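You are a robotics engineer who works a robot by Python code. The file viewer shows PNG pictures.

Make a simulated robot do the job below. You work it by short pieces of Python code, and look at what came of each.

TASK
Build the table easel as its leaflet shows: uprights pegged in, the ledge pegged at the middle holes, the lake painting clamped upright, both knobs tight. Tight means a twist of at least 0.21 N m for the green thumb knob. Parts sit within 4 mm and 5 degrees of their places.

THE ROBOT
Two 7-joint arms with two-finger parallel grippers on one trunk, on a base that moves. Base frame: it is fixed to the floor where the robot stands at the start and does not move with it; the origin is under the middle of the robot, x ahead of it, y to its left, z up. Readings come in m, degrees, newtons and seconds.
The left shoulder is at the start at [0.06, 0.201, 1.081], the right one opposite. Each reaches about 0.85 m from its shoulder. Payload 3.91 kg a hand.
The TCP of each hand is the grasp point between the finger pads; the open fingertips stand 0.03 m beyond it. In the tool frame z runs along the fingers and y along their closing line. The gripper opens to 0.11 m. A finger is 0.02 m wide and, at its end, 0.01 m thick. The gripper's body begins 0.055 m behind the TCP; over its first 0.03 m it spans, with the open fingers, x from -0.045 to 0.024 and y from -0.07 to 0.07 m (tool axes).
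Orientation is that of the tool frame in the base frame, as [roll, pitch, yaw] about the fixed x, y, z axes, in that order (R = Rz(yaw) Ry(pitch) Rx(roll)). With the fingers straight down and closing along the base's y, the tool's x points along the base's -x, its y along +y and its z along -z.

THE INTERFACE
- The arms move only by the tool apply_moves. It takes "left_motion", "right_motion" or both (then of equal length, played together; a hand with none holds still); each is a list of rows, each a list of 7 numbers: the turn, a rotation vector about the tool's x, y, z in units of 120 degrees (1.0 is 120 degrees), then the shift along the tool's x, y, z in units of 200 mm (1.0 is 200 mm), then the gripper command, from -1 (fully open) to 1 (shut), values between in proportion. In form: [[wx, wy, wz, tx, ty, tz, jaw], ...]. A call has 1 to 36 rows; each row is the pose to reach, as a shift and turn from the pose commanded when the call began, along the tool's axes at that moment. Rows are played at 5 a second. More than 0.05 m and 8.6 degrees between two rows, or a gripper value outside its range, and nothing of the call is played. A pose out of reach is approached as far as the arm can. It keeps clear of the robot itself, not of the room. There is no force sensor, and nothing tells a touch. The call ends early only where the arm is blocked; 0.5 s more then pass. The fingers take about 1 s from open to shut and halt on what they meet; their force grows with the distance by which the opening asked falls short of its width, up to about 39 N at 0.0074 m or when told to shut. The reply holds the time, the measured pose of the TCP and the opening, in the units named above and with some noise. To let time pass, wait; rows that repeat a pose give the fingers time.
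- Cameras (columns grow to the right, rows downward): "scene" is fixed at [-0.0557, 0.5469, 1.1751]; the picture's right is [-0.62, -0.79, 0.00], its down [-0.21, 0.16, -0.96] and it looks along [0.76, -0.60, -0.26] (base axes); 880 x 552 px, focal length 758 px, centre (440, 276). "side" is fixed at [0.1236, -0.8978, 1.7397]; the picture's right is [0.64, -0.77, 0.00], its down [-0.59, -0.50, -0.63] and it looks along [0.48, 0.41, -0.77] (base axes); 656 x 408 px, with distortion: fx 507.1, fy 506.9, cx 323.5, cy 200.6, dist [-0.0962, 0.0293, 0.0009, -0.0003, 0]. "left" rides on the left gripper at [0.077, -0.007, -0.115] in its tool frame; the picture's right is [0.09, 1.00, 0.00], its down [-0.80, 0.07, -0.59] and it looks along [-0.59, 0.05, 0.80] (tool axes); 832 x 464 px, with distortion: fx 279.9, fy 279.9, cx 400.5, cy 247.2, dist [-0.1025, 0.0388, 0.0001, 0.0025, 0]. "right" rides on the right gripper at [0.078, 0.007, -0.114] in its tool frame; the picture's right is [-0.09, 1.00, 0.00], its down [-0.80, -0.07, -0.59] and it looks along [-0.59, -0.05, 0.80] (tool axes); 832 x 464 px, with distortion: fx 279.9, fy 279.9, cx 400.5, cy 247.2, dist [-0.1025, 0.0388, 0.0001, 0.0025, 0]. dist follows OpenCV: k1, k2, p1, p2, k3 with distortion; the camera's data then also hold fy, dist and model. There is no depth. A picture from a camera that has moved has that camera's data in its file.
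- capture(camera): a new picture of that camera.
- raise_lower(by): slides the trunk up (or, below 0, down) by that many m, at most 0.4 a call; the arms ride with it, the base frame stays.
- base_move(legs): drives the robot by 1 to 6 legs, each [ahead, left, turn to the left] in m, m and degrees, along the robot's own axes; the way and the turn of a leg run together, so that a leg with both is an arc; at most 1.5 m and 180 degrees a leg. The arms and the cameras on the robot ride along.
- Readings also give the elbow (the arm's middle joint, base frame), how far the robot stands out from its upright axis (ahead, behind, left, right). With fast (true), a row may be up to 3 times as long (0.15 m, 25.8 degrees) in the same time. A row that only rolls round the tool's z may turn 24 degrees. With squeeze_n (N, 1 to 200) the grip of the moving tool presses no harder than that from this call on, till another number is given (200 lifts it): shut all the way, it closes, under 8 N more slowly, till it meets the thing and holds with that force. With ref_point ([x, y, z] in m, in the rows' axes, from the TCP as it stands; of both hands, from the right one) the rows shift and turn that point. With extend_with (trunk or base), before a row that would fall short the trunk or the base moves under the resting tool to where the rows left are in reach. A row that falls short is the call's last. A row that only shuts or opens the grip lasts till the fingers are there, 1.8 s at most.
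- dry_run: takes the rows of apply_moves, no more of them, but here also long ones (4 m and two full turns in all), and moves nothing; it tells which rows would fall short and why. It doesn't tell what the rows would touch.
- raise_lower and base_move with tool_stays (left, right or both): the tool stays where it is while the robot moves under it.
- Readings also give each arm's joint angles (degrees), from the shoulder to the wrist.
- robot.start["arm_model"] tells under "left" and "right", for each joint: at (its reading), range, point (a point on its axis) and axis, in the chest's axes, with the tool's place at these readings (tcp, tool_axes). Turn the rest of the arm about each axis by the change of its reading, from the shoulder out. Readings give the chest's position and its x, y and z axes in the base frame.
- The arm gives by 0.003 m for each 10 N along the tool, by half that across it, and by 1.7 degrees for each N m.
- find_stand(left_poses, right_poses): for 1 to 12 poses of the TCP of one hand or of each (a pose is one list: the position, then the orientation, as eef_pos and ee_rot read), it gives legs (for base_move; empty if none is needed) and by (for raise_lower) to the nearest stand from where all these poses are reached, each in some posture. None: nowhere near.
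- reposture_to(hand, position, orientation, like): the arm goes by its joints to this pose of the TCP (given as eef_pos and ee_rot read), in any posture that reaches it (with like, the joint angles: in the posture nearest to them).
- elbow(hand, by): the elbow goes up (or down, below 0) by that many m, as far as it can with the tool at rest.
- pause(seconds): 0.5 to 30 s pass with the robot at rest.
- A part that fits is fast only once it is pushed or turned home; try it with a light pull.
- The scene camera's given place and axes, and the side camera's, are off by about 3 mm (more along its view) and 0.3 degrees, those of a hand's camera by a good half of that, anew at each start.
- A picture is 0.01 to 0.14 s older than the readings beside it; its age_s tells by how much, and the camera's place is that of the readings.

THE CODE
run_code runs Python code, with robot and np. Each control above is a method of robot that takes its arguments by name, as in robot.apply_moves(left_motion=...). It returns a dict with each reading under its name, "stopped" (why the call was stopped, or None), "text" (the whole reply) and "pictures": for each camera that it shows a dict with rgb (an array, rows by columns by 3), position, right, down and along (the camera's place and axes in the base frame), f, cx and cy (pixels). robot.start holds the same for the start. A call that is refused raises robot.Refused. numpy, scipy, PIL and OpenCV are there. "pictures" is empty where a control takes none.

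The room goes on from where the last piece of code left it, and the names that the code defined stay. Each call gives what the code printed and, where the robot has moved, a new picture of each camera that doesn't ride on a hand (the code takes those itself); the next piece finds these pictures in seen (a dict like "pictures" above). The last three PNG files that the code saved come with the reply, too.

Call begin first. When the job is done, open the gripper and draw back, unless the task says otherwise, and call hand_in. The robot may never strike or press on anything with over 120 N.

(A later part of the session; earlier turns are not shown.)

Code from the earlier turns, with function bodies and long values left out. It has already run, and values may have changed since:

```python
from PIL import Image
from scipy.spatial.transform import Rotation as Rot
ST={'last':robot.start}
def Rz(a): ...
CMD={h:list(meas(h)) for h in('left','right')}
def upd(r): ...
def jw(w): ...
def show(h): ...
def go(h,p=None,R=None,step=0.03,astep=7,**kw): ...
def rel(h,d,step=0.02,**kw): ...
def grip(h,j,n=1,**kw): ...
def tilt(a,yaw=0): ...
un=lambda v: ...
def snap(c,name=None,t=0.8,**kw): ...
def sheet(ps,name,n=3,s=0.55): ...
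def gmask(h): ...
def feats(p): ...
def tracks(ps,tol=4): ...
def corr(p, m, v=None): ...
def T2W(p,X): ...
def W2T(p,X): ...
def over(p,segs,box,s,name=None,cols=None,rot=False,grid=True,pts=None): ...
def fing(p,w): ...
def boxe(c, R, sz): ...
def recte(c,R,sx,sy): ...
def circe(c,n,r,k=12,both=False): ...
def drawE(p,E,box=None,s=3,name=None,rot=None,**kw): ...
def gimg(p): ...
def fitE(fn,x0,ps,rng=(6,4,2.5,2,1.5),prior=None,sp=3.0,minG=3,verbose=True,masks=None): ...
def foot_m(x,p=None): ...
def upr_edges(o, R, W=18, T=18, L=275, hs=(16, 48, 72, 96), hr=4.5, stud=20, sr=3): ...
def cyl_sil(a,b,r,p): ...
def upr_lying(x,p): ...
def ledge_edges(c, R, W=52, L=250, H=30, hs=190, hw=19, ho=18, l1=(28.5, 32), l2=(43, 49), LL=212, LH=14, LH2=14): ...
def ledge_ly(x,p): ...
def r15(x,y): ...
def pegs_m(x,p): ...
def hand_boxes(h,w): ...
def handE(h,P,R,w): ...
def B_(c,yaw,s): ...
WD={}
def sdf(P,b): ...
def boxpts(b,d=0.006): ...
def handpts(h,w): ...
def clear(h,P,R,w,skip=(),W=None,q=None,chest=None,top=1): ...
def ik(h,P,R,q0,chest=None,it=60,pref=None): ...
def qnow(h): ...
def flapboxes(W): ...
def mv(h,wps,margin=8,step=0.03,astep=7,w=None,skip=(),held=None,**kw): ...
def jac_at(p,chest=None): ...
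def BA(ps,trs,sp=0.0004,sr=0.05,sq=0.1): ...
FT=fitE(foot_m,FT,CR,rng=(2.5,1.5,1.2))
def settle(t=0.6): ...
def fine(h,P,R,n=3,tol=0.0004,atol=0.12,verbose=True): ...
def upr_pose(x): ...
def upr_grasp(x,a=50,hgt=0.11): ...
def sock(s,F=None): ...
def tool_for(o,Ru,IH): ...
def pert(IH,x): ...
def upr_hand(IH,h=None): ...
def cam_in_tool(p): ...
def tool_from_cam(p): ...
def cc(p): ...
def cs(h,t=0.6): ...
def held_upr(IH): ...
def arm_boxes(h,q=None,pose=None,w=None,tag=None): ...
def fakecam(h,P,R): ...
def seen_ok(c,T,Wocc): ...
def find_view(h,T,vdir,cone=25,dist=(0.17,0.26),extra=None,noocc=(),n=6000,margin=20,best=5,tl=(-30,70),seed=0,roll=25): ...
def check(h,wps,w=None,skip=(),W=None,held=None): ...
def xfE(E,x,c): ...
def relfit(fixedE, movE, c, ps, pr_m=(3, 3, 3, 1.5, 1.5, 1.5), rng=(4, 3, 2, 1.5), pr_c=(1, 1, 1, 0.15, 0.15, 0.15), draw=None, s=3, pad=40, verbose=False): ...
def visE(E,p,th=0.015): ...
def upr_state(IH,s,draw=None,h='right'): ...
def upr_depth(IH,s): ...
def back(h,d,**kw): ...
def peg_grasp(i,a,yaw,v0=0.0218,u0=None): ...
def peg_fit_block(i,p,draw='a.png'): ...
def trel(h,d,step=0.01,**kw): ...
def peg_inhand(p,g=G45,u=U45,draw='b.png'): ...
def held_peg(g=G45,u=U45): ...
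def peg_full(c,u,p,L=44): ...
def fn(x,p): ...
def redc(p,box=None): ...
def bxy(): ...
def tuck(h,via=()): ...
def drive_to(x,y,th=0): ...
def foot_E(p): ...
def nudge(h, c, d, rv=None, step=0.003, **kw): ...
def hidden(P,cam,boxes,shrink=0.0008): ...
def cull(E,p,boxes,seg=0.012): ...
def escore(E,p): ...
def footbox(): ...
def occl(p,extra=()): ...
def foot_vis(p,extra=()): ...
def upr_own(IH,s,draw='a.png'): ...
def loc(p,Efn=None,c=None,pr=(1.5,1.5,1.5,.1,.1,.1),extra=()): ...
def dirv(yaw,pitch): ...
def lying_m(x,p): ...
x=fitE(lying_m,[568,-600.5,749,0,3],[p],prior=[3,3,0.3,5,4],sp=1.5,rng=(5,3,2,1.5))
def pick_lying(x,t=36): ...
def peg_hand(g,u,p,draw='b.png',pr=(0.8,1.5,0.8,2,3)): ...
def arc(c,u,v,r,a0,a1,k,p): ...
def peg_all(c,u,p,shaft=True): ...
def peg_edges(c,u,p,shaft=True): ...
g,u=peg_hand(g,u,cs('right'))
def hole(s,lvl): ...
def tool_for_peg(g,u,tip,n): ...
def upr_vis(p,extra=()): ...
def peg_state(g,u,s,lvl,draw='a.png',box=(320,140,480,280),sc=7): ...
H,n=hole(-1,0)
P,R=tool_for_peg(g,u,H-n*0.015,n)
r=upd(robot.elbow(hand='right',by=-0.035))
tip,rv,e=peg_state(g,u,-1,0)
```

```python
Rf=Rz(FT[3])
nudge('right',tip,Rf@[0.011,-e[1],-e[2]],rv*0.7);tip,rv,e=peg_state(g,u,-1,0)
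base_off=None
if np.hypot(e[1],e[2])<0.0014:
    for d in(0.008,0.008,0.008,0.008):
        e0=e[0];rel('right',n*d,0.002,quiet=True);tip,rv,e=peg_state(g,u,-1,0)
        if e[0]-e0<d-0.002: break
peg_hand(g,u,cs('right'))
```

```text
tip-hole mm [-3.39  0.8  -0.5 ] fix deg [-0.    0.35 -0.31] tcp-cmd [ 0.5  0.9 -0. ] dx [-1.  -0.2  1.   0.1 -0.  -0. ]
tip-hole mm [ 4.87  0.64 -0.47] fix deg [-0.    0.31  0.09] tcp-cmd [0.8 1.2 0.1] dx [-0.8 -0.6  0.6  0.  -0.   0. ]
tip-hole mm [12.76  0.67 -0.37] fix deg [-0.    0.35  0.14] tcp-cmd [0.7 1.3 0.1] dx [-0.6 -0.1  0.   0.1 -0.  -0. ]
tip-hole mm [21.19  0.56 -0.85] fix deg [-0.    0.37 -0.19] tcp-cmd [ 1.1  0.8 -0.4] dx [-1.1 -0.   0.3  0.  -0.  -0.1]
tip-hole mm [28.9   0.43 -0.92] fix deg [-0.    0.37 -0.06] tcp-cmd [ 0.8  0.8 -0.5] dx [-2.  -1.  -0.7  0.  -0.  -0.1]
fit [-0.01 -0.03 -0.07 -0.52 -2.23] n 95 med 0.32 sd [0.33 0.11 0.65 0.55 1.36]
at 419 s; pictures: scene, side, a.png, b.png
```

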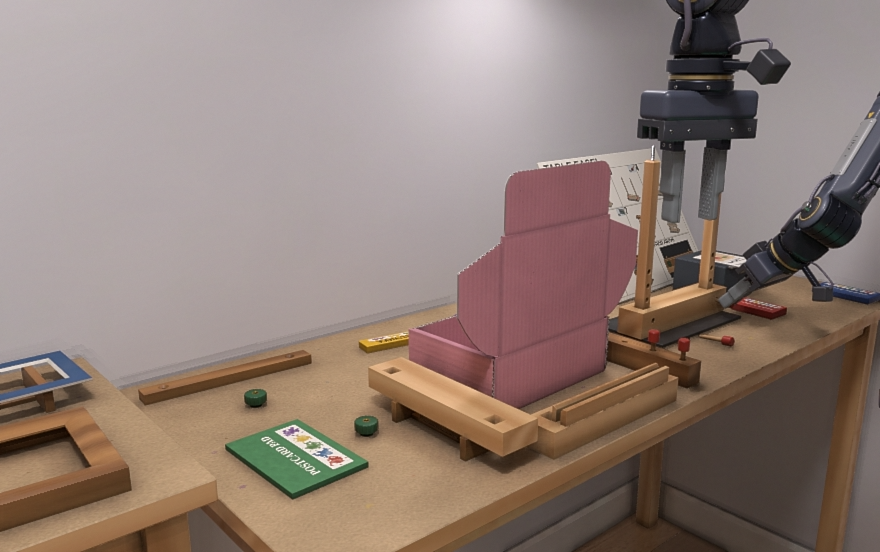

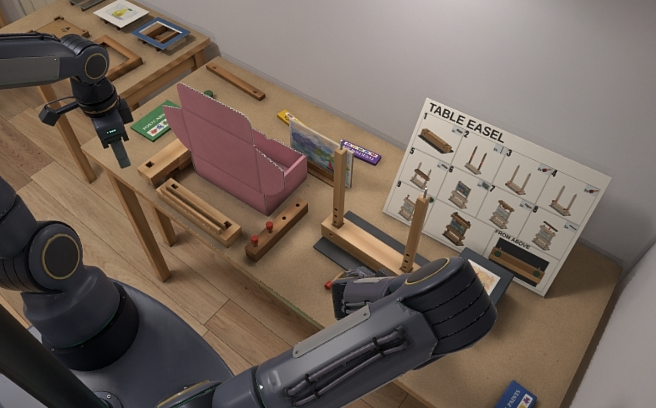

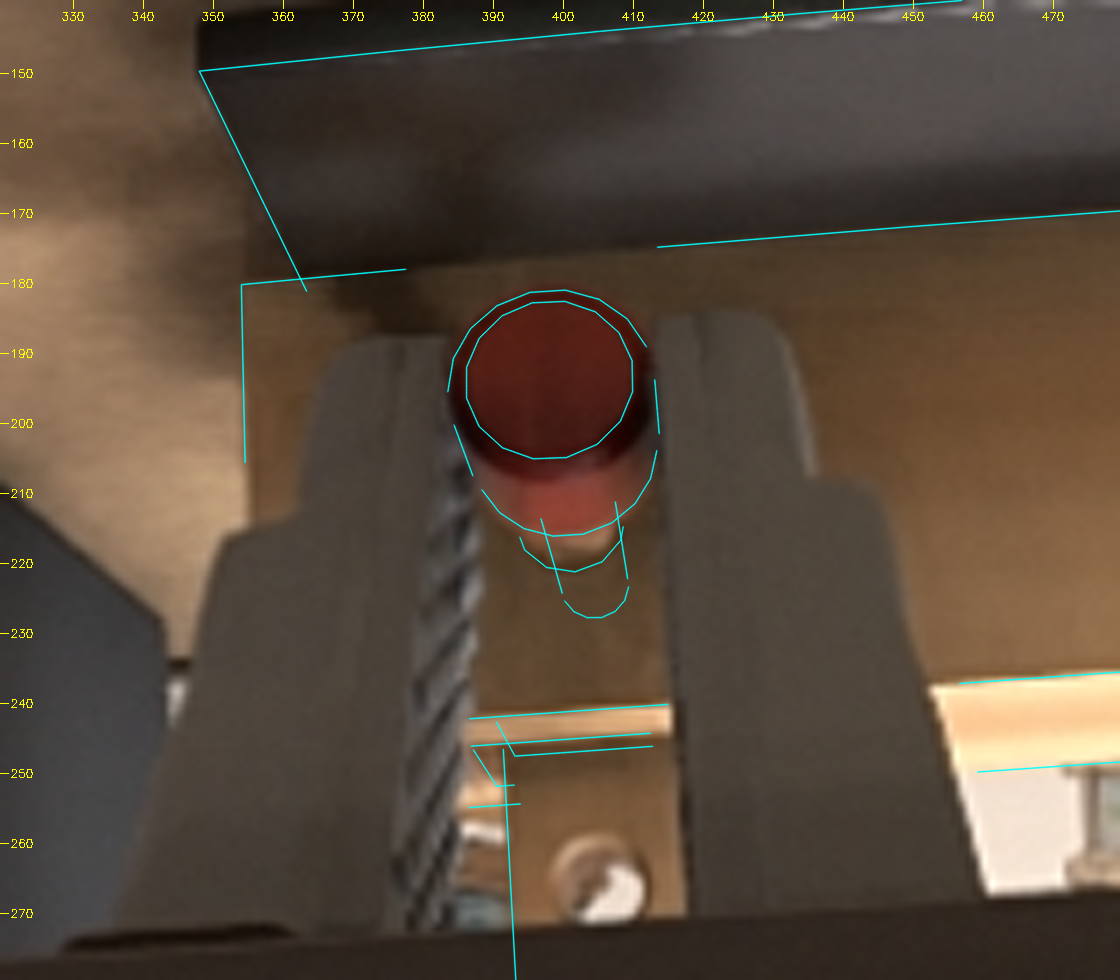

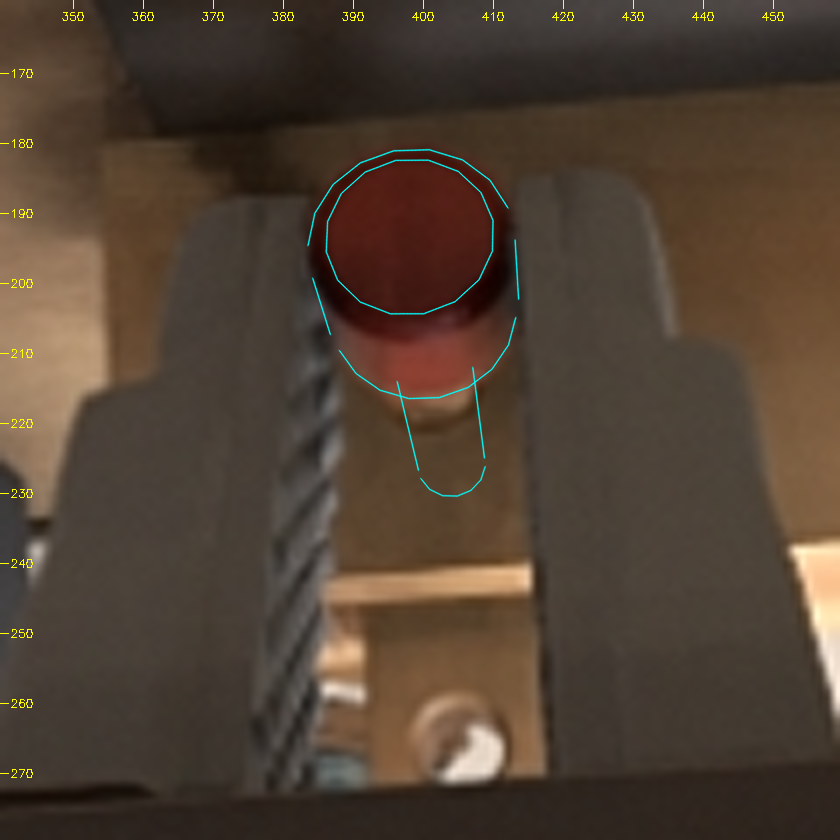

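```python
for d in(0.006,0.004):
    e0=e[0];rel('right',n*d,0.002,quiet=True);tip,rv,e=peg_state(g,u,-1,0)
    if e[0]-e0<d-0.002: break
grip('right',jw(0.03));settle()
rel('right',-n*0.03,0.008)
VW=find_view('left',[H+[-0.03,0,0],H+[0,0.0,0.0]-n*0.002,H+[-0.02,0,0.02],H+[-0.02,0,-0.02]],(0.12,-1,-0.5),noocc=('foot','rightH0','rightH1','rightH2','rightH3'),n=15000,cone=25)
```

```text
tip-hole mm [35.16  0.38 -0.76] fix deg [-0.01  0.43 -0.12] tcp-cmd [ 1.   0.7 -0.4] dx [-2.4  0.1  0.6 -0.  -0.1 -0.1]
tip-hole mm [39.32  0.4  -0.63] fix deg [-0.    0.3  -0.27] tcp-cmd [ 1.3  0.6 -0.1] dx [-1.2  1.2  0.6 -0.1 -0.1 -0.1]
right pos [ 0.6339 -0.6629  0.795 ] rot [-179.8, 42.7, -179.5] w 0.0307 q [17.7, 60.7, 16.0, 111.3, -154.6, 41.7, 128.4] | err mm [ 0.5  1.1 -0.2] deg [-0.15 -0.24  0.02]
right pos [ 0.6033 -0.6646  0.7949] rot [-179.8, 42.7, -179.5] w 0.0307 q [19.9, 60.3, 17.1, 117.1, -157.5, 46.4, 130.3] | err mm [-0.1 -0.3 -0.3] deg [-0.15 -0.24  0.02]
116 [ 0.6545 -0.563   0.8551] [-167.   -0. -125.] [-22.  68.   7.  72. -35.  41. 105.] (34.2, 'uL') 0.207 [ 0.25 -0.23 -0.94]
118 [ 0.6576 -0.6261  0.9328] [-170.   39.  132.] [ -9.  63.  27.  81. -42.  21.   0.] (33.6, 'uL') 0.254 [ 0.26 -0.57 -0.78]
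119 [ 0.5802 -0.5005  0.8326] [-177.  -17.  -16.] [  -6.   64.   27.   99.  -85.   46. -105.] (22.2, 'rightH4') 0.245 [ 0.11 -0.62 -0.78]
at 425 s; pictures: scene, side, a.png
```

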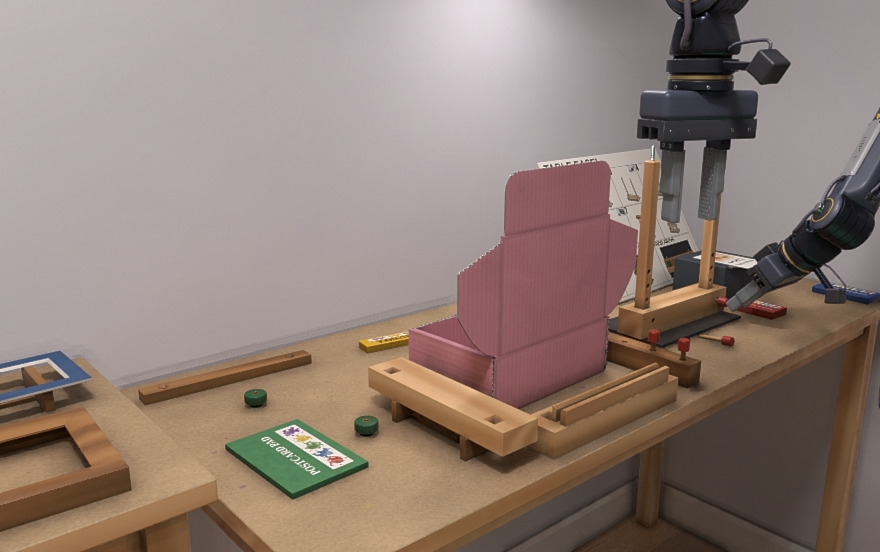

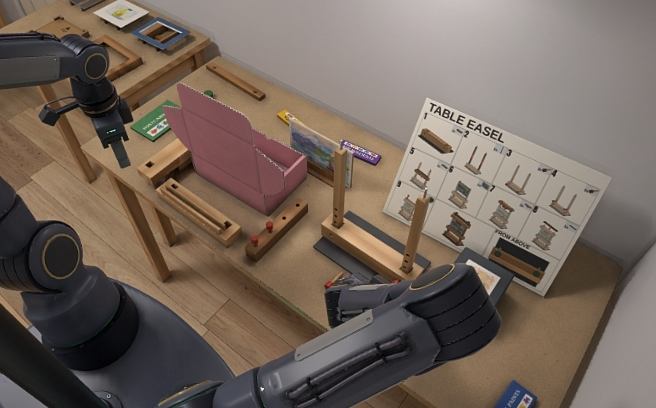

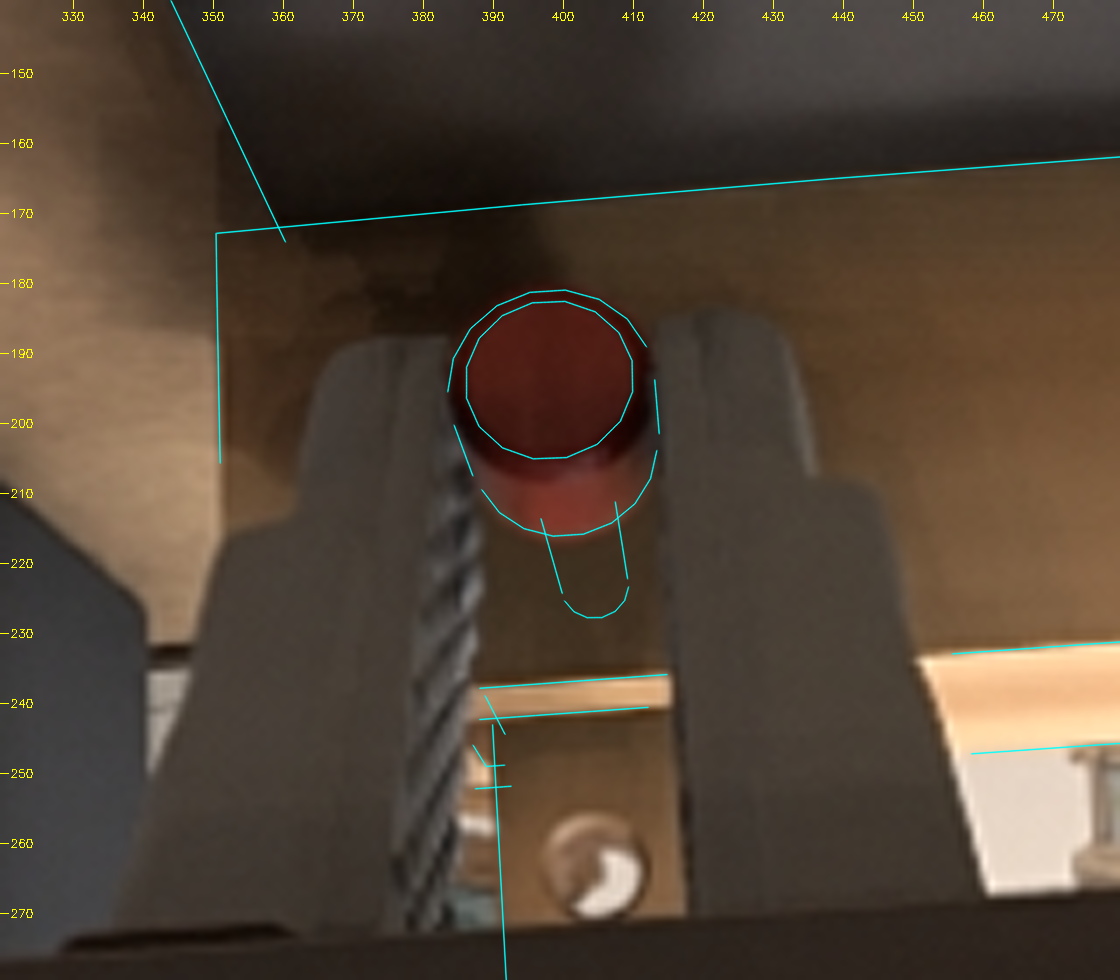

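```python
CORN=np.array([-0.01,0,0.03])
def corner_state(s,lvl,draw=None):
    H,n=hole(s,lvl);p=cs('right');P,R=p['tcp'];hb=[(H-n*0.01,np.eye(3),np.array([0.026,0.02,0.02]))]
    p=loc(p,c=H,Efn=(lambda p:foot_vis(p,hb)+upr_vis(p,hb)));P,R=p['tcp'];c=P+R@CORN;e=Rf.T@(c-H)
    print('corner-hole',np.round(e*1e3,2),'tcp-cmd',np.round((P-CMD['right'][0])*1e3,1),'read-cmd',np.round((p['read'][0]-CMD['right'][0])*1e3,1),'dx',np.round(p['dx'],1))
    if draw: drawE(p,foot_vis(p,hb)+upr_vis(p,hb),(320,140,480,280),6,draw)
    return c,e,(P-CMD['right'][0])
def push_home(s,lvl,start=0.024):
    H,n=hole(s,lvl);grip('right',1,quiet=True)
    c,e,o0=corner_state(s,lvl);nudge('right',c,Rf@[-start-e[0],-e[1],-e[2]]);c,e,o0=corner_state(s,lvl)
    for i in range(8):
        d=0.003 if e[0]<-0.0205 else 0.0015
        rel('right',n*d,0.001,quiet=True);c,e,o=corner_state(s,lvl,'a.png')
        if (o0-o)@n>0.0016 or e[0]>-0.014: break
push_home(-1,0)
```

```text
corner-hole [-32.58  -0.56   5.19] tcp-cmd [ 0.5  0.2 -0.1] read-cmd [ 0.1 -1.1 -0.9] dx [-1.2 -1.6 -0.8 -0.  -0.  -0. ]
corner-hole [-23.8    0.83   0.36] tcp-cmd [0.7 1.  0.2] read-cmd [-1.   0.6  1.5] dx [-1.3 -0.6 -1.2  0.  -0.  -0. ]
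corner-hole [-20.84   0.7    0.03] tcp-cmd [ 0.7  0.9 -0.1] read-cmd [ 0.1  0.5 -0.3] dx [-1.6 -0.1 -0.5  0.1 -0.  -0.1]
corner-hole [-18.2    0.89  -0.47] tcp-cmd [ 0.3  1.1 -0.6] read-cmd [-0.2  1.1 -0.8] dx [-1.1 -0.9 -0.3  0.1 -0.  -0.1]
corner-hole [-16.39   0.88  -0.07] tcp-cmd [ 0.6  1.1 -0.2] read-cmd [ 0.3  0.9 -0.2] dx [-2.6  0.7 -0.5  0.   0.  -0. ]
corner-hole [-15.63   0.98   0.19] tcp-cmd [-0.1  1.1  0.1] read-cmd [-1.5  1.5  0.2] dx [-1.5  0.1  0.3  0.   0.  -0. ]
corner-hole [-15.7    0.99   0.18] tcp-cmd [-1.6  1.2  0.2] read-cmd [-2.7  1.2  0.2] dx [-1.   0.2  0.3 -0.  -0.  -0. ]
at 435 s; pictures: scene, side, a.png
```

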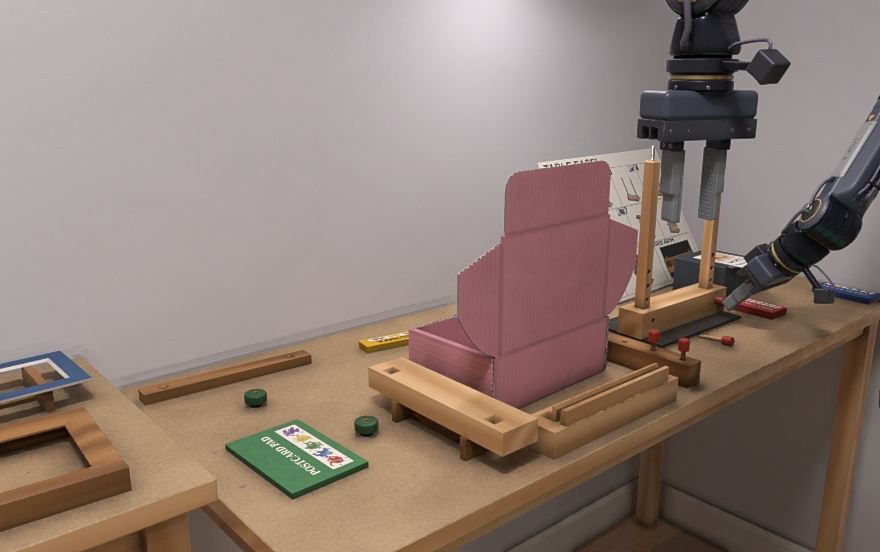

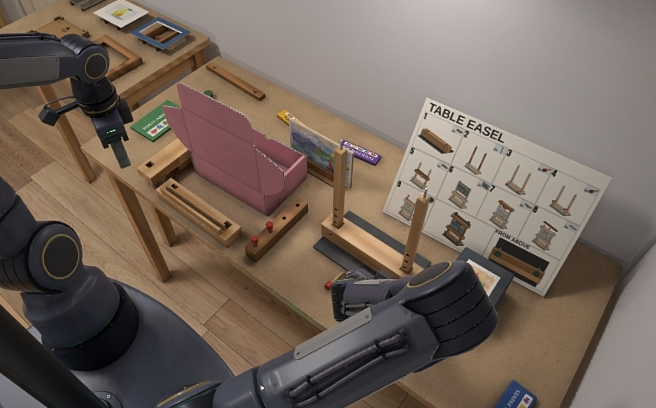

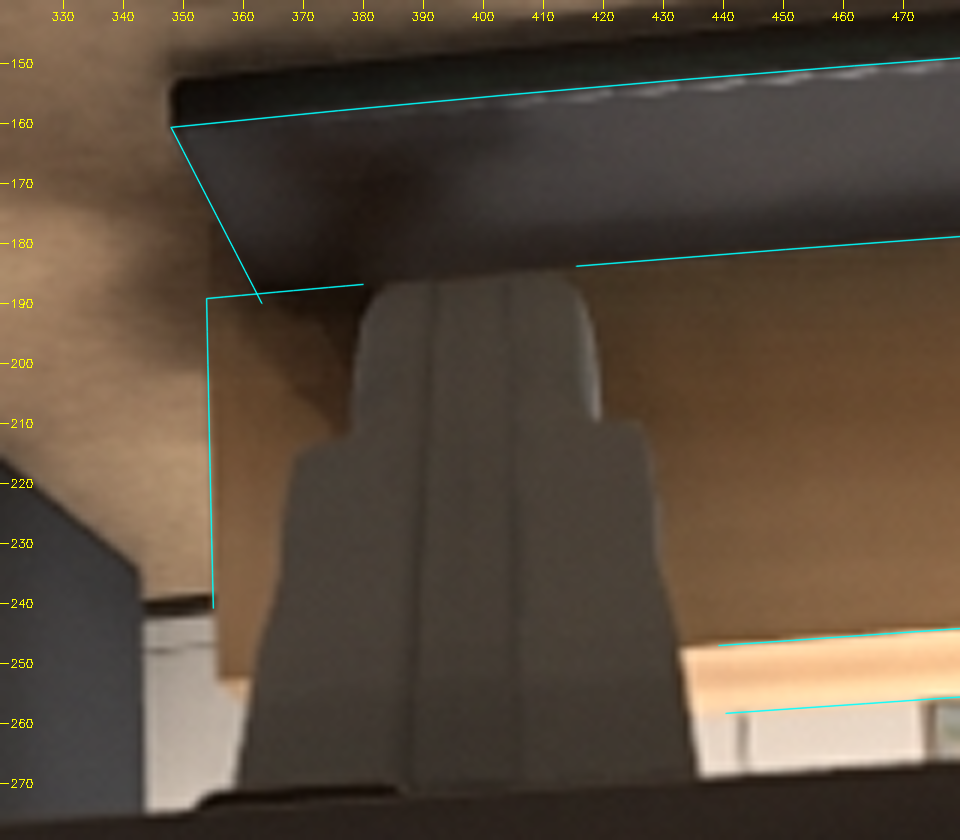

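```python
rel('right',-n*0.012,0.004,quiet=True);grip('right',jw(0.028),quiet=True)
c,e,o0=corner_state(-1,0);nudge('right',c,Rf@[-0.002-e[0],-e[1],0.001-e[2]]);c,e,o0=corner_state(-1,0)
pa=cs('right')
grip('right',1,squeeze_n=6);c,e,o0=corner_state(-1,0)
for i in range(2):
    rel('right',-n*0.0015,0.001,quiet=True);c,e,o=corner_state(-1,0)
pb=cs('right')
grip('right',jw(0.028),quiet=True);c,e,o=corner_state(-1,0)
pc=cs('right')
Image.fromarray(np.hstack([over(p,[],(360,160,440,250),6) for p in(pa,pb,pc)])).save('a.png')
```

```text
corner-hole [-25.08   0.28   0.55] tcp-cmd [0.9 0.5 0.4] read-cmd [0.8 1.4 0.6] dx [-2.7 -0.2 -0.4  0.1 -0.   0. ]
corner-hole [-2.38  0.58 -0.83] tcp-cmd [ 0.6  1.1 -1.4] read-cmd [-0.7  1.6 -0.9] dx [-1.1 -1.6  1.   0.  -0.1 -0.1]
right pos [ 0.6332 -0.6626  0.7901] rot [-179.9, 42.3, -179.8] w 0.0152 q [17.9, 61.6, 16.2, 110.8, -154.2, 41.9, 128.0] | err mm [-0.3  1.1 -0.3] deg [-0.08  0.16 -0.21]
corner-hole [-2.04 -0.2  -0.35] tcp-cmd [ 1.   0.4 -0.7] read-cmd [-0.3  1.1 -0.3] dx [-1.5 -0.2  0.4 -0.  -0.1 -0.1]
corner-hole [-3.27 -0.15 -0.08] tcp-cmd [ 1.3  0.5 -0.5] read-cmd [ 0.6  0.8 -0.2] dx [-0.3 -0.8  0.1  0.  -0.1 -0.1]
corner-hole [-4.54 -0.07 -0.06] tcp-cmd [ 1.5  0.5 -0.4] read-cmd [1.2 0.6 0.3] dx [-0.7  0.5  0.6  0.  -0.1 -0.1]
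corner-hole [-5.18  0.59 -0.24] tcp-cmd [ 0.8  1.1 -0.7] read-cmd [-0.4  1.3  0.9] dx [-1.4 -0.3  0.2  0.1 -0.1 -0.1]
at 450 s; pictures: scene, side, a.png
```

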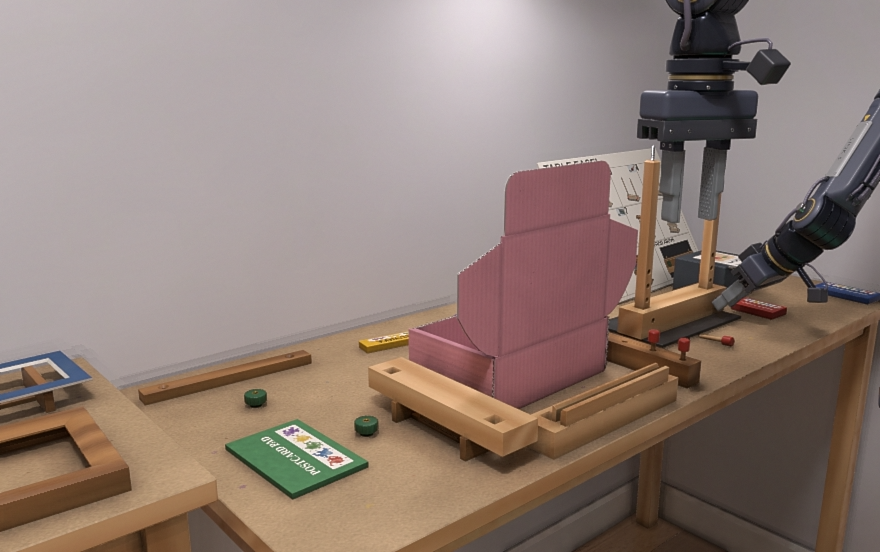

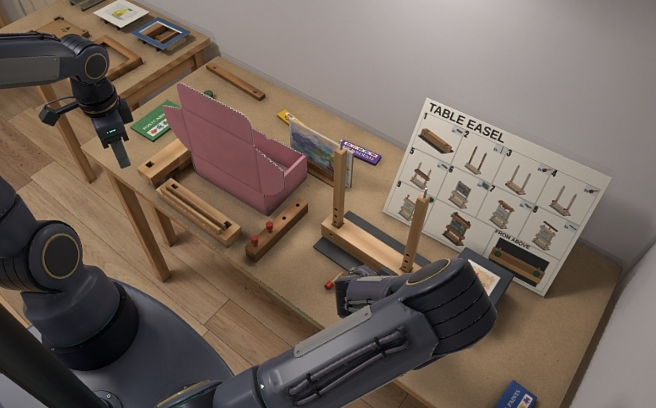

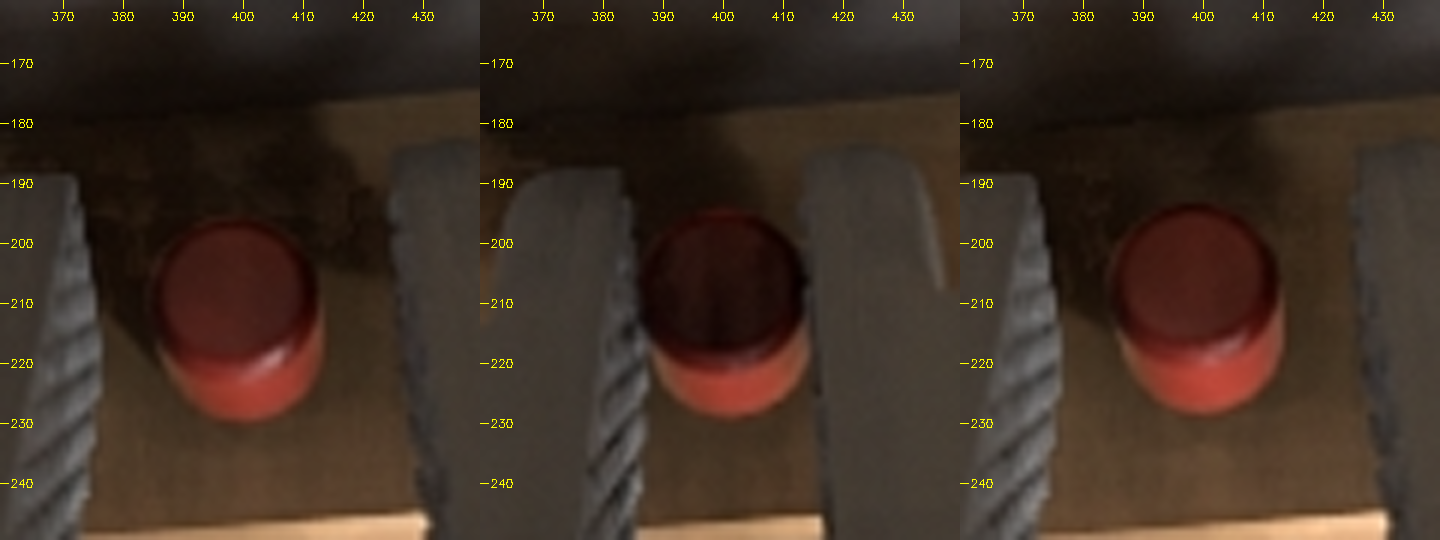

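```python
rel('right',-n*0.022,0.005,quiet=True)
push_home(-1,0)
rel('right',n*0.001,0.001,quiet=True);corner_state(-1,0)
rel('right',-n*0.03,0.006,quiet=True);grip('right',jw(0.028),quiet=True)
WD['pR0']=B_(hole(-1,0)[0]-n*0.008,0.7,(0.016,0.016,0.016))
mv('right',[((0.56,-0.60,0.82),tilt(38,0)),((0.545,-0.545,0.80),tilt(36,0))],margin=10)
p=loc(cs('right'));print(p['dx'])
x=fitE(lying_m,[568,-545.5,749,0,6],[p],prior=[3,3,0.3,5,2],sp=1.5,rng=(5,3,2,1.5));drawE(p,lying_m(x,p)+foot_vis(p),(200,100,550,280),4,'b.png');
```

```text
corner-hole [-27.21   0.84   1.02] tcp-cmd [0.8 1.4 0.6] read-cmd [0.9 1.3 0.3] dx [-1.5  0.8  0.4 -0.   0.   0. ]
corner-hole [-24.93  -0.37  -0.43] tcp-cmd [-0.1  1.1  0.2] read-cmd [ 0.   0.4 -0.1] dx [-1.6 -1.  -0.5  0.  -0.  -0. ]
corner-hole [-20.39   0.05  -0.77] tcp-cmd [ 1.4  1.5 -0.2] read-cmd [0.1 0.2 0.5] dx [-1.  -0.2  0.   0.  -0.  -0.1]
corner-hole [-19.44  -0.07  -0.41] tcp-cmd [0.8 1.3 0.1] read-cmd [-0.6  1.1  0.4] dx [-0.8  0.3 -0.4  0.  -0.  -0.1]
corner-hole [-18.05  -0.76  -0.87] tcp-cmd [ 0.7  0.6 -0.3] read-cmd [-1.3  0.5  0.4] dx [-3.   0.1  0.6  0.  -0.  -0. ]
corner-hole [-16.58  -0.36  -1.4 ] tcp-cmd [ 0.7  1.1 -0.8] read-cmd [ 0.   0.4 -0.4] dx [-1.8  0.3 -0.2  0.  -0.  -0. ]
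corner-hole [-15.68  -0.33  -0.98] tcp-cmd [ 0.1  1.1 -0.4] read-cmd [-0.4  1.  -0.9] dx [-2.5  0.6  0.4 -0.  -0.  -0. ]
corner-hole [-15.65  -0.22  -0.86] tcp-cmd [-1.3  1.1 -0.2] read-cmd [-1.7  0.9 -0.8] dx [-2.1  0.3 -0.1  0.  -0.  -0. ]
corner-hole [-15.63  -0.18  -0.9 ] tcp-cmd [-2.8  1.1 -0.3] read-cmd [-3.2  0.9 -0.8] dx [-2.1  0.3 -0.1  0.  -0.  -0. ]
corner-hole [-15.24   0.06  -1.35] tcp-cmd [-3.4  1.3 -0.7] read-cmd [-3.7  0.8 -0. ] dx [-1.3 -0.7 -0.3 -0.1 -0.   0. ]
check right [(14.9, 'lp2'), (23.5, 'table'), (29.7, 'plate'), (31.7, 'pR0')] ikerr 0.0 lim 8 q [   2.   66.   22.  120. -135.   56.  131.]
right pos [ 0.5432 -0.5452  0.801 ] rot [180.0, 36.0, -179.8] w 0.0282 q [1.9, 66.0, 22.4, 120.8, -135.6, 57.2, 131.1] | err mm [-1.8 -0.2  1. ] deg [0.  0.  0.2]
[-0.2296  0.2692 -0.1104 -0.0281 -0.0214  0.0155]
fit [ 567.19 -545.12  749.02   -0.8     6.34] n 90 med 0.24 sd [0.47 0.13 0.29 0.41 0.52]
at 470 s; pictures: scene, side, a.png, b.png
```

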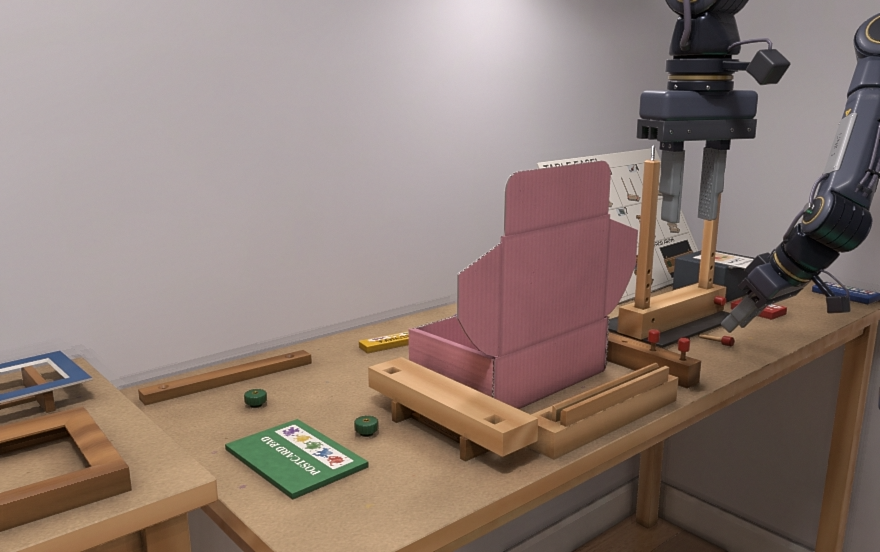

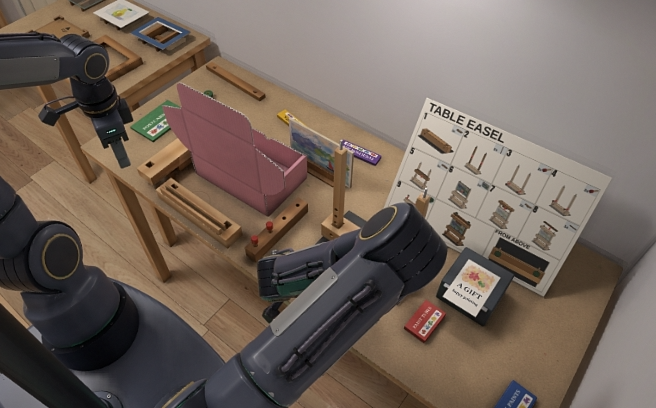

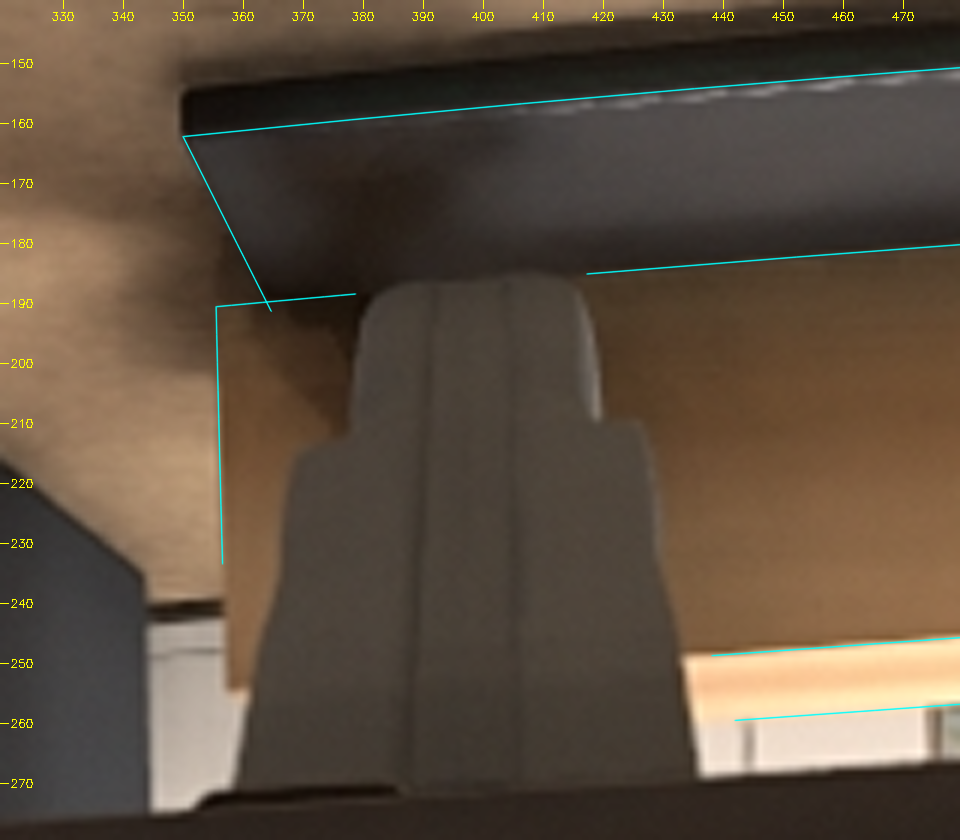

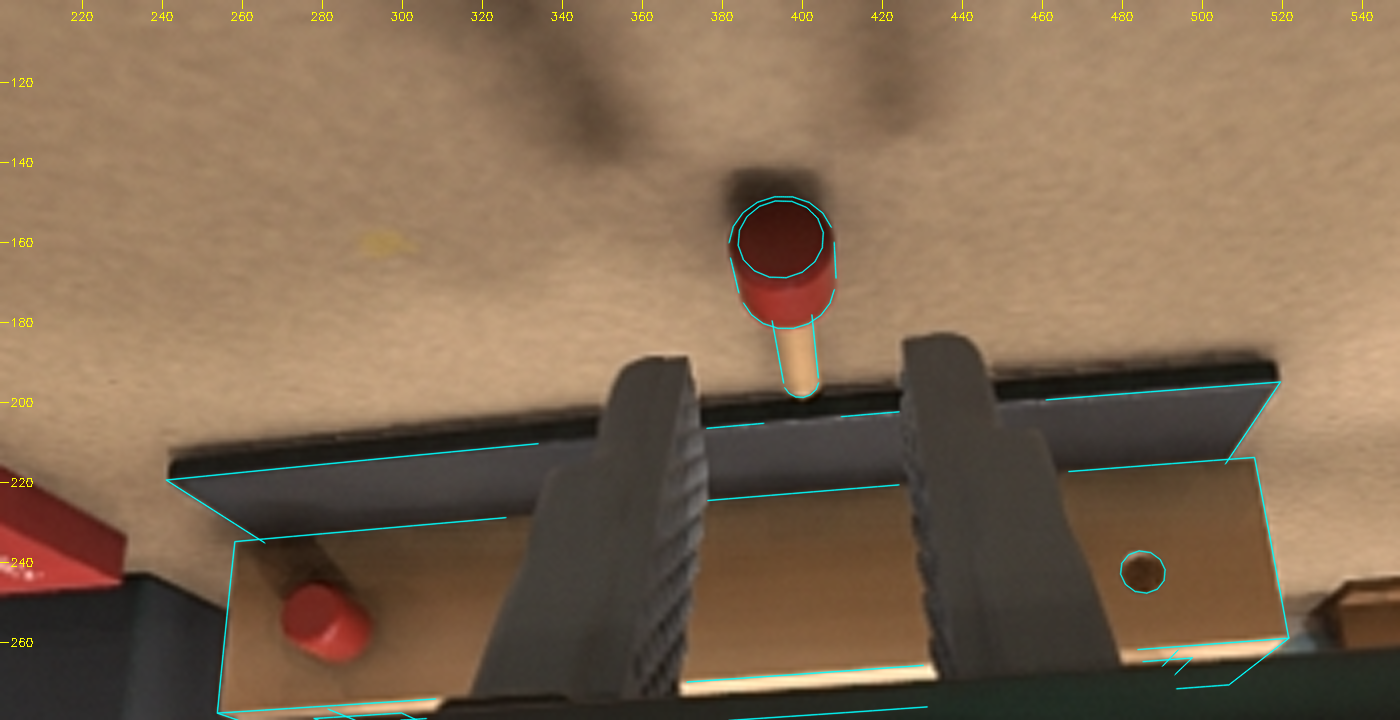

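```python
g,u=pick_lying(x);print(g,u);WD.pop('lp2')
rel('right',(0,0,0.025),0.006)
g,u=peg_hand(g,u,cs('right'));print(g,u)
H,n=hole(1,0);P,R=tool_for_peg(g,u,H-n*0.015,n)
mv('right',[(P-n*0.03+[0,0,0.005],R),(P,R)],held=held_peg(g,u),margin=8,step=0.012)
tip,rv,e=peg_state(g,u,1,0)
nudge('right',tip,Rf@[-0.004-e[0],-e[1]*0.8,-e[2]*0.8],rv*0.7);tip,rv,e=peg_state(g,u,1,0)
```

```text
fit [ 567.82 -544.62  749.06   -0.85    6.57] n 105 med 0.31 sd [0.48 0.11 0.27 0.36 0.42]
tcp err [-0.6 -0.   0.4]
right pos [ 0.5541 -0.5455  0.7718] rot [-180.0, 36.0, 179.3] w 0.0146 q [3.1, 70.7, 20.8, 116.6, -138.7, 56.9, 131.6] | err mm [-0.3  0.9 -0.3] deg [-0.  -0.   0.1]
[0.0021 0.0009 0.0276] [-0.7382 -0.0031  0.6746]
right pos [ 0.5546 -0.5453  0.7963] rot [180.0, 36.0, 179.4] w 0.0146 q [2.3, 66.7, 22.3, 118.4, -134.9, 56.0, 129.6] | err mm [ 0.2  1.1 -0.8] deg [ 0.  -0.   0.2]
fit [-0.61 -0.52 -0.38  0.73 -0.45] n 110 med 0.5 sd [0.33 0.12 0.65 0.29 0.45]
[0.0015 0.0004 0.0273] [-0.7435  0.0095  0.6687]
check right [(14.9, 'held/foot'), (23.0, 'held/plate'), (24.8, 'table'), (28.9, 'held/table')] ikerr 0.0002 lim 29 q [  -6.   75.   24.  109. -134.   62.  131.]
right pos [ 0.5773 -0.4729  0.7948] rot [179.9, 41.8, -179.8] w 0.0146 q [-6.7, 74.5, 23.8, 108.9, -133.8, 61.8, 131.1] | err mm [-0.4  1.3 -1. ] deg [0.07 0.17 0.12]
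tip-hole mm [-16.01   2.34  -0.21] fix deg [ 0.   -0.24 -0.05] tcp-cmd [-0.9  2.2  0.1] dx [-0.3 -0.3  0.2 -0.  -0.   0. ]
tip-hole mm [-2.94  0.35  0.18] fix deg [-0.    0.15  0.06] tcp-cmd [0.  2.3 0. ] dx [ 0.3 -1.1  0.1 -0.  -0.   0. ]
at 482 s; pictures: scene, side, b.png, a.png
```

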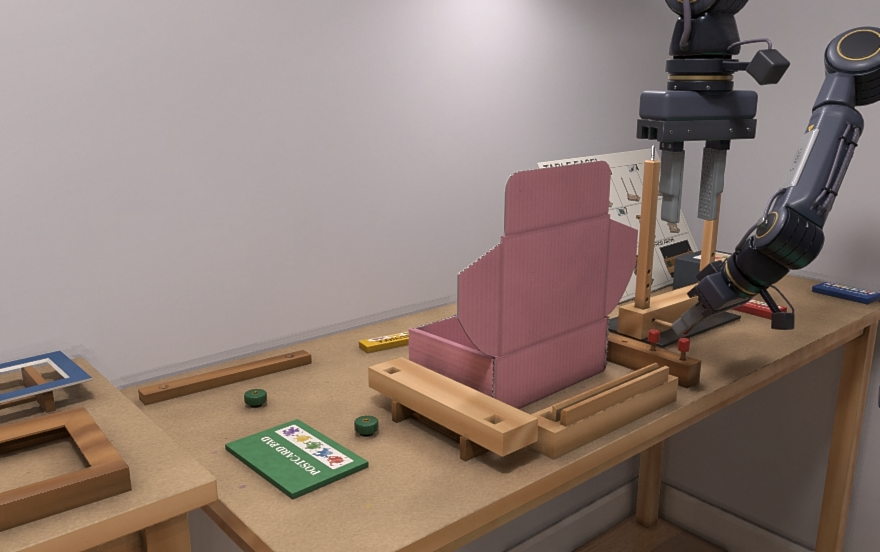

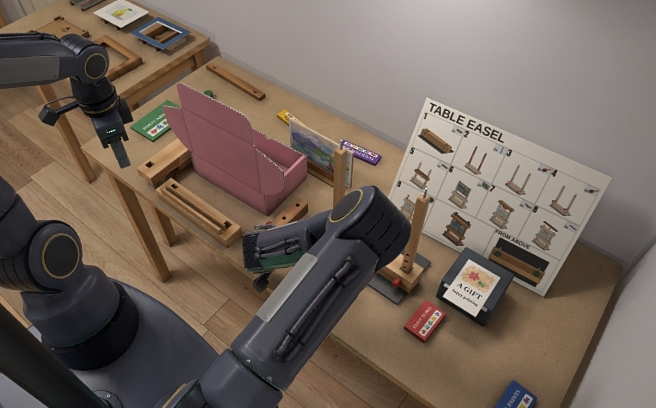

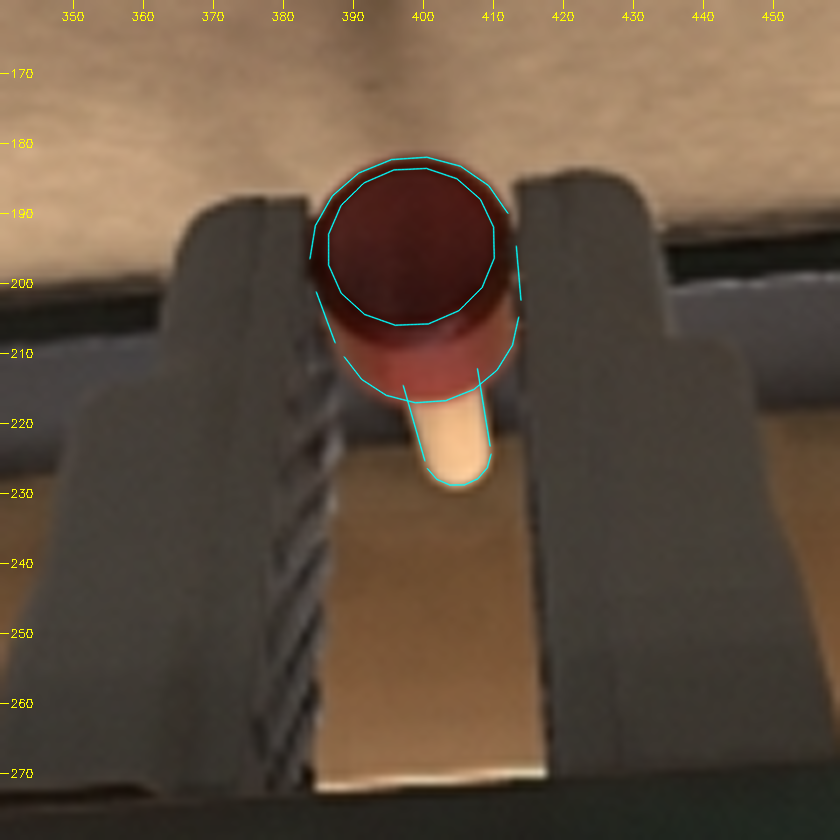

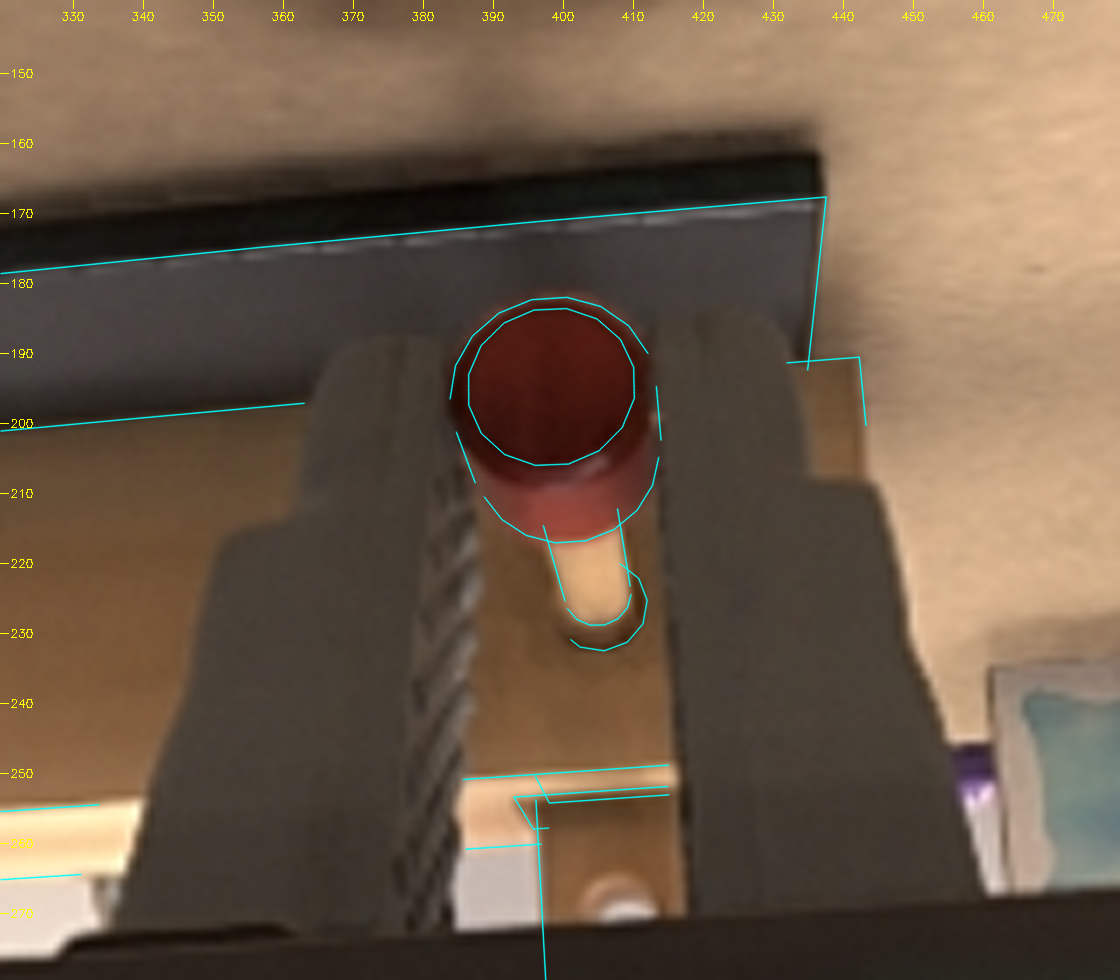

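```python
def slide_in(g,u,s,lvl,e,end):
    n=hole(s,lvl)[1]
    while e[0]<end-0.001:
        d=min(0.008,end-e[0]);e0=e[0];rel('right',n*d,0.002,quiet=True);tip,rv,e=peg_state(g,u,s,lvl)
        if e[0]-e0<d-0.002: print('BLOCKED');return False
    return True
def push_home(s,lvl,start=0.024,defl=0.002):
    H,n=hole(s,lvl);grip('right',1,quiet=True,squeeze_n=30)
    c,e,o0=corner_state(s,lvl);nudge('right',c,Rf@[-start-e[0],-e[1],-e[2]]);c,e,o=corner_state(s,lvl);os_=[o0@n,o@n]
    for i in range(9):
        d=0.003 if e[0]<-0.0195 else 0.0012
        rel('right',n*d,0.001,quiet=True);c,e,o=corner_state(s,lvl,None)
        if np.median(os_)-o@n>defl or e[0]>-0.013: break
        if e[0]<-0.0165: os_.append(o@n)
    rel('right',-n*0.025,0.006,quiet=True);grip('right',jw(0.028),quiet=True)
if slide_in(g,u,1,0,e,0.039):
    grip('right',jw(0.03),quiet=True);settle();rel('right',-n*0.028,0.007,quiet=True)
    push_home(1,0)
    WD['pL0']=B_(hole(1,0)[0]-n*0.008,0.7,(0.016,0.016,0.016))
p=snap('right','b',rot=True,s=1.5)
```

```text
tip-hole mm [4.73 0.92 0.47] fix deg [-0.    0.05 -0.07] tcp-cmd [-0.3  2.7  0.4] dx [-1.1 -0.5 -0.7 -0.1 -0.   0.1]
tip-hole mm [12.85  0.06  0.53] fix deg [-0.    0.08 -0.05] tcp-cmd [-0.1  1.8  0.5] dx [-0.6 -0.2 -0.5 -0.1 -0.   0.1]
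tip-hole mm [20.69 -0.16  0.22] fix deg [-0.    0.18  0.01] tcp-cmd [-0.3  1.6  0. ] dx [-0.9 -0.1 -0.7 -0.1  0.   0.1]
tip-hole mm [29.34  0.18 -0.21] fix deg [-0.    0.25  0.07] tcp-cmd [ 0.3  2.1 -0.5] dx [-1.8 -1.  -0.1 -0.  -0.   0. ]
tip-hole mm [37.32  0.46 -0.41] fix deg [-0.    0.24  0.03] tcp-cmd [ 0.3  2.3 -0.7] dx [-0.8 -1.   0.  -0.  -0.   0.1]
tip-hole mm [38.2   0.93 -0.18] fix deg [-0.    0.28  0.06] tcp-cmd [-0.6  2.8 -0.5] dx [-0.9 -1.   0.3 -0.  -0.   0.1]
corner-hole [-30.78  -0.09   5.62] tcp-cmd [ 0.2  2.3 -0. ] read-cmd [-0.7  0.7  0.9] dx [-2.1 -0.9 -1.4 -0.  -0.   0. ]
corner-hole [-24.87   0.45   0.2 ] tcp-cmd [-0.7  2.7  0.2] read-cmd [ 0.   2.3 -0.1] dx [-1.3 -0.8  0.2 -0.  -0.   0.1]
corner-hole [-21.81   0.45  -0.2 ] tcp-cmd [-0.6  2.7 -0.2] read-cmd [-0.8  1.9 -1. ] dx [-0.6  0.5 -0.2 -0.1 -0.   0.1]
corner-hole [-18.74  -0.23   0.08] tcp-cmd [-0.6  2.   0. ] read-cmd [-1.4  0.5 -0.1] dx [-1.7 -0.1 -0.8 -0.1 -0.   0.1]
corner-hole [-16.65  -0.04   0.02] tcp-cmd [0.3 2.3 0. ] read-cmd [-0.9  1.6 -0. ] dx [-1.1 -0.9 -1.3 -0.1 -0.   0.1]
corner-hole [-16.19  -0.35  -0.51] tcp-cmd [-0.4  1.9 -0.4] read-cmd [-0.2  0.6 -0.4] dx [-2.1  0.1 -0.7 -0.1  0.   0.1]
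corner-hole [-16.03   0.14  -0.24] tcp-cmd [-1.4  2.4 -0.2] read-cmd [-1.3  1.1 -0.1] dx [-1.1 -1.1 -0.3 -0.  -0.   0.1]
corner-hole [-16.02   0.14  -0.23] tcp-cmd [-2.6  2.4 -0.2] read-cmd [-2.5  1.1 -0.1] dx [-1.1 -1.1 -0.3 -0.  -0.   0.1]
at 509 s; pictures: scene, side, a.png, b.png
```

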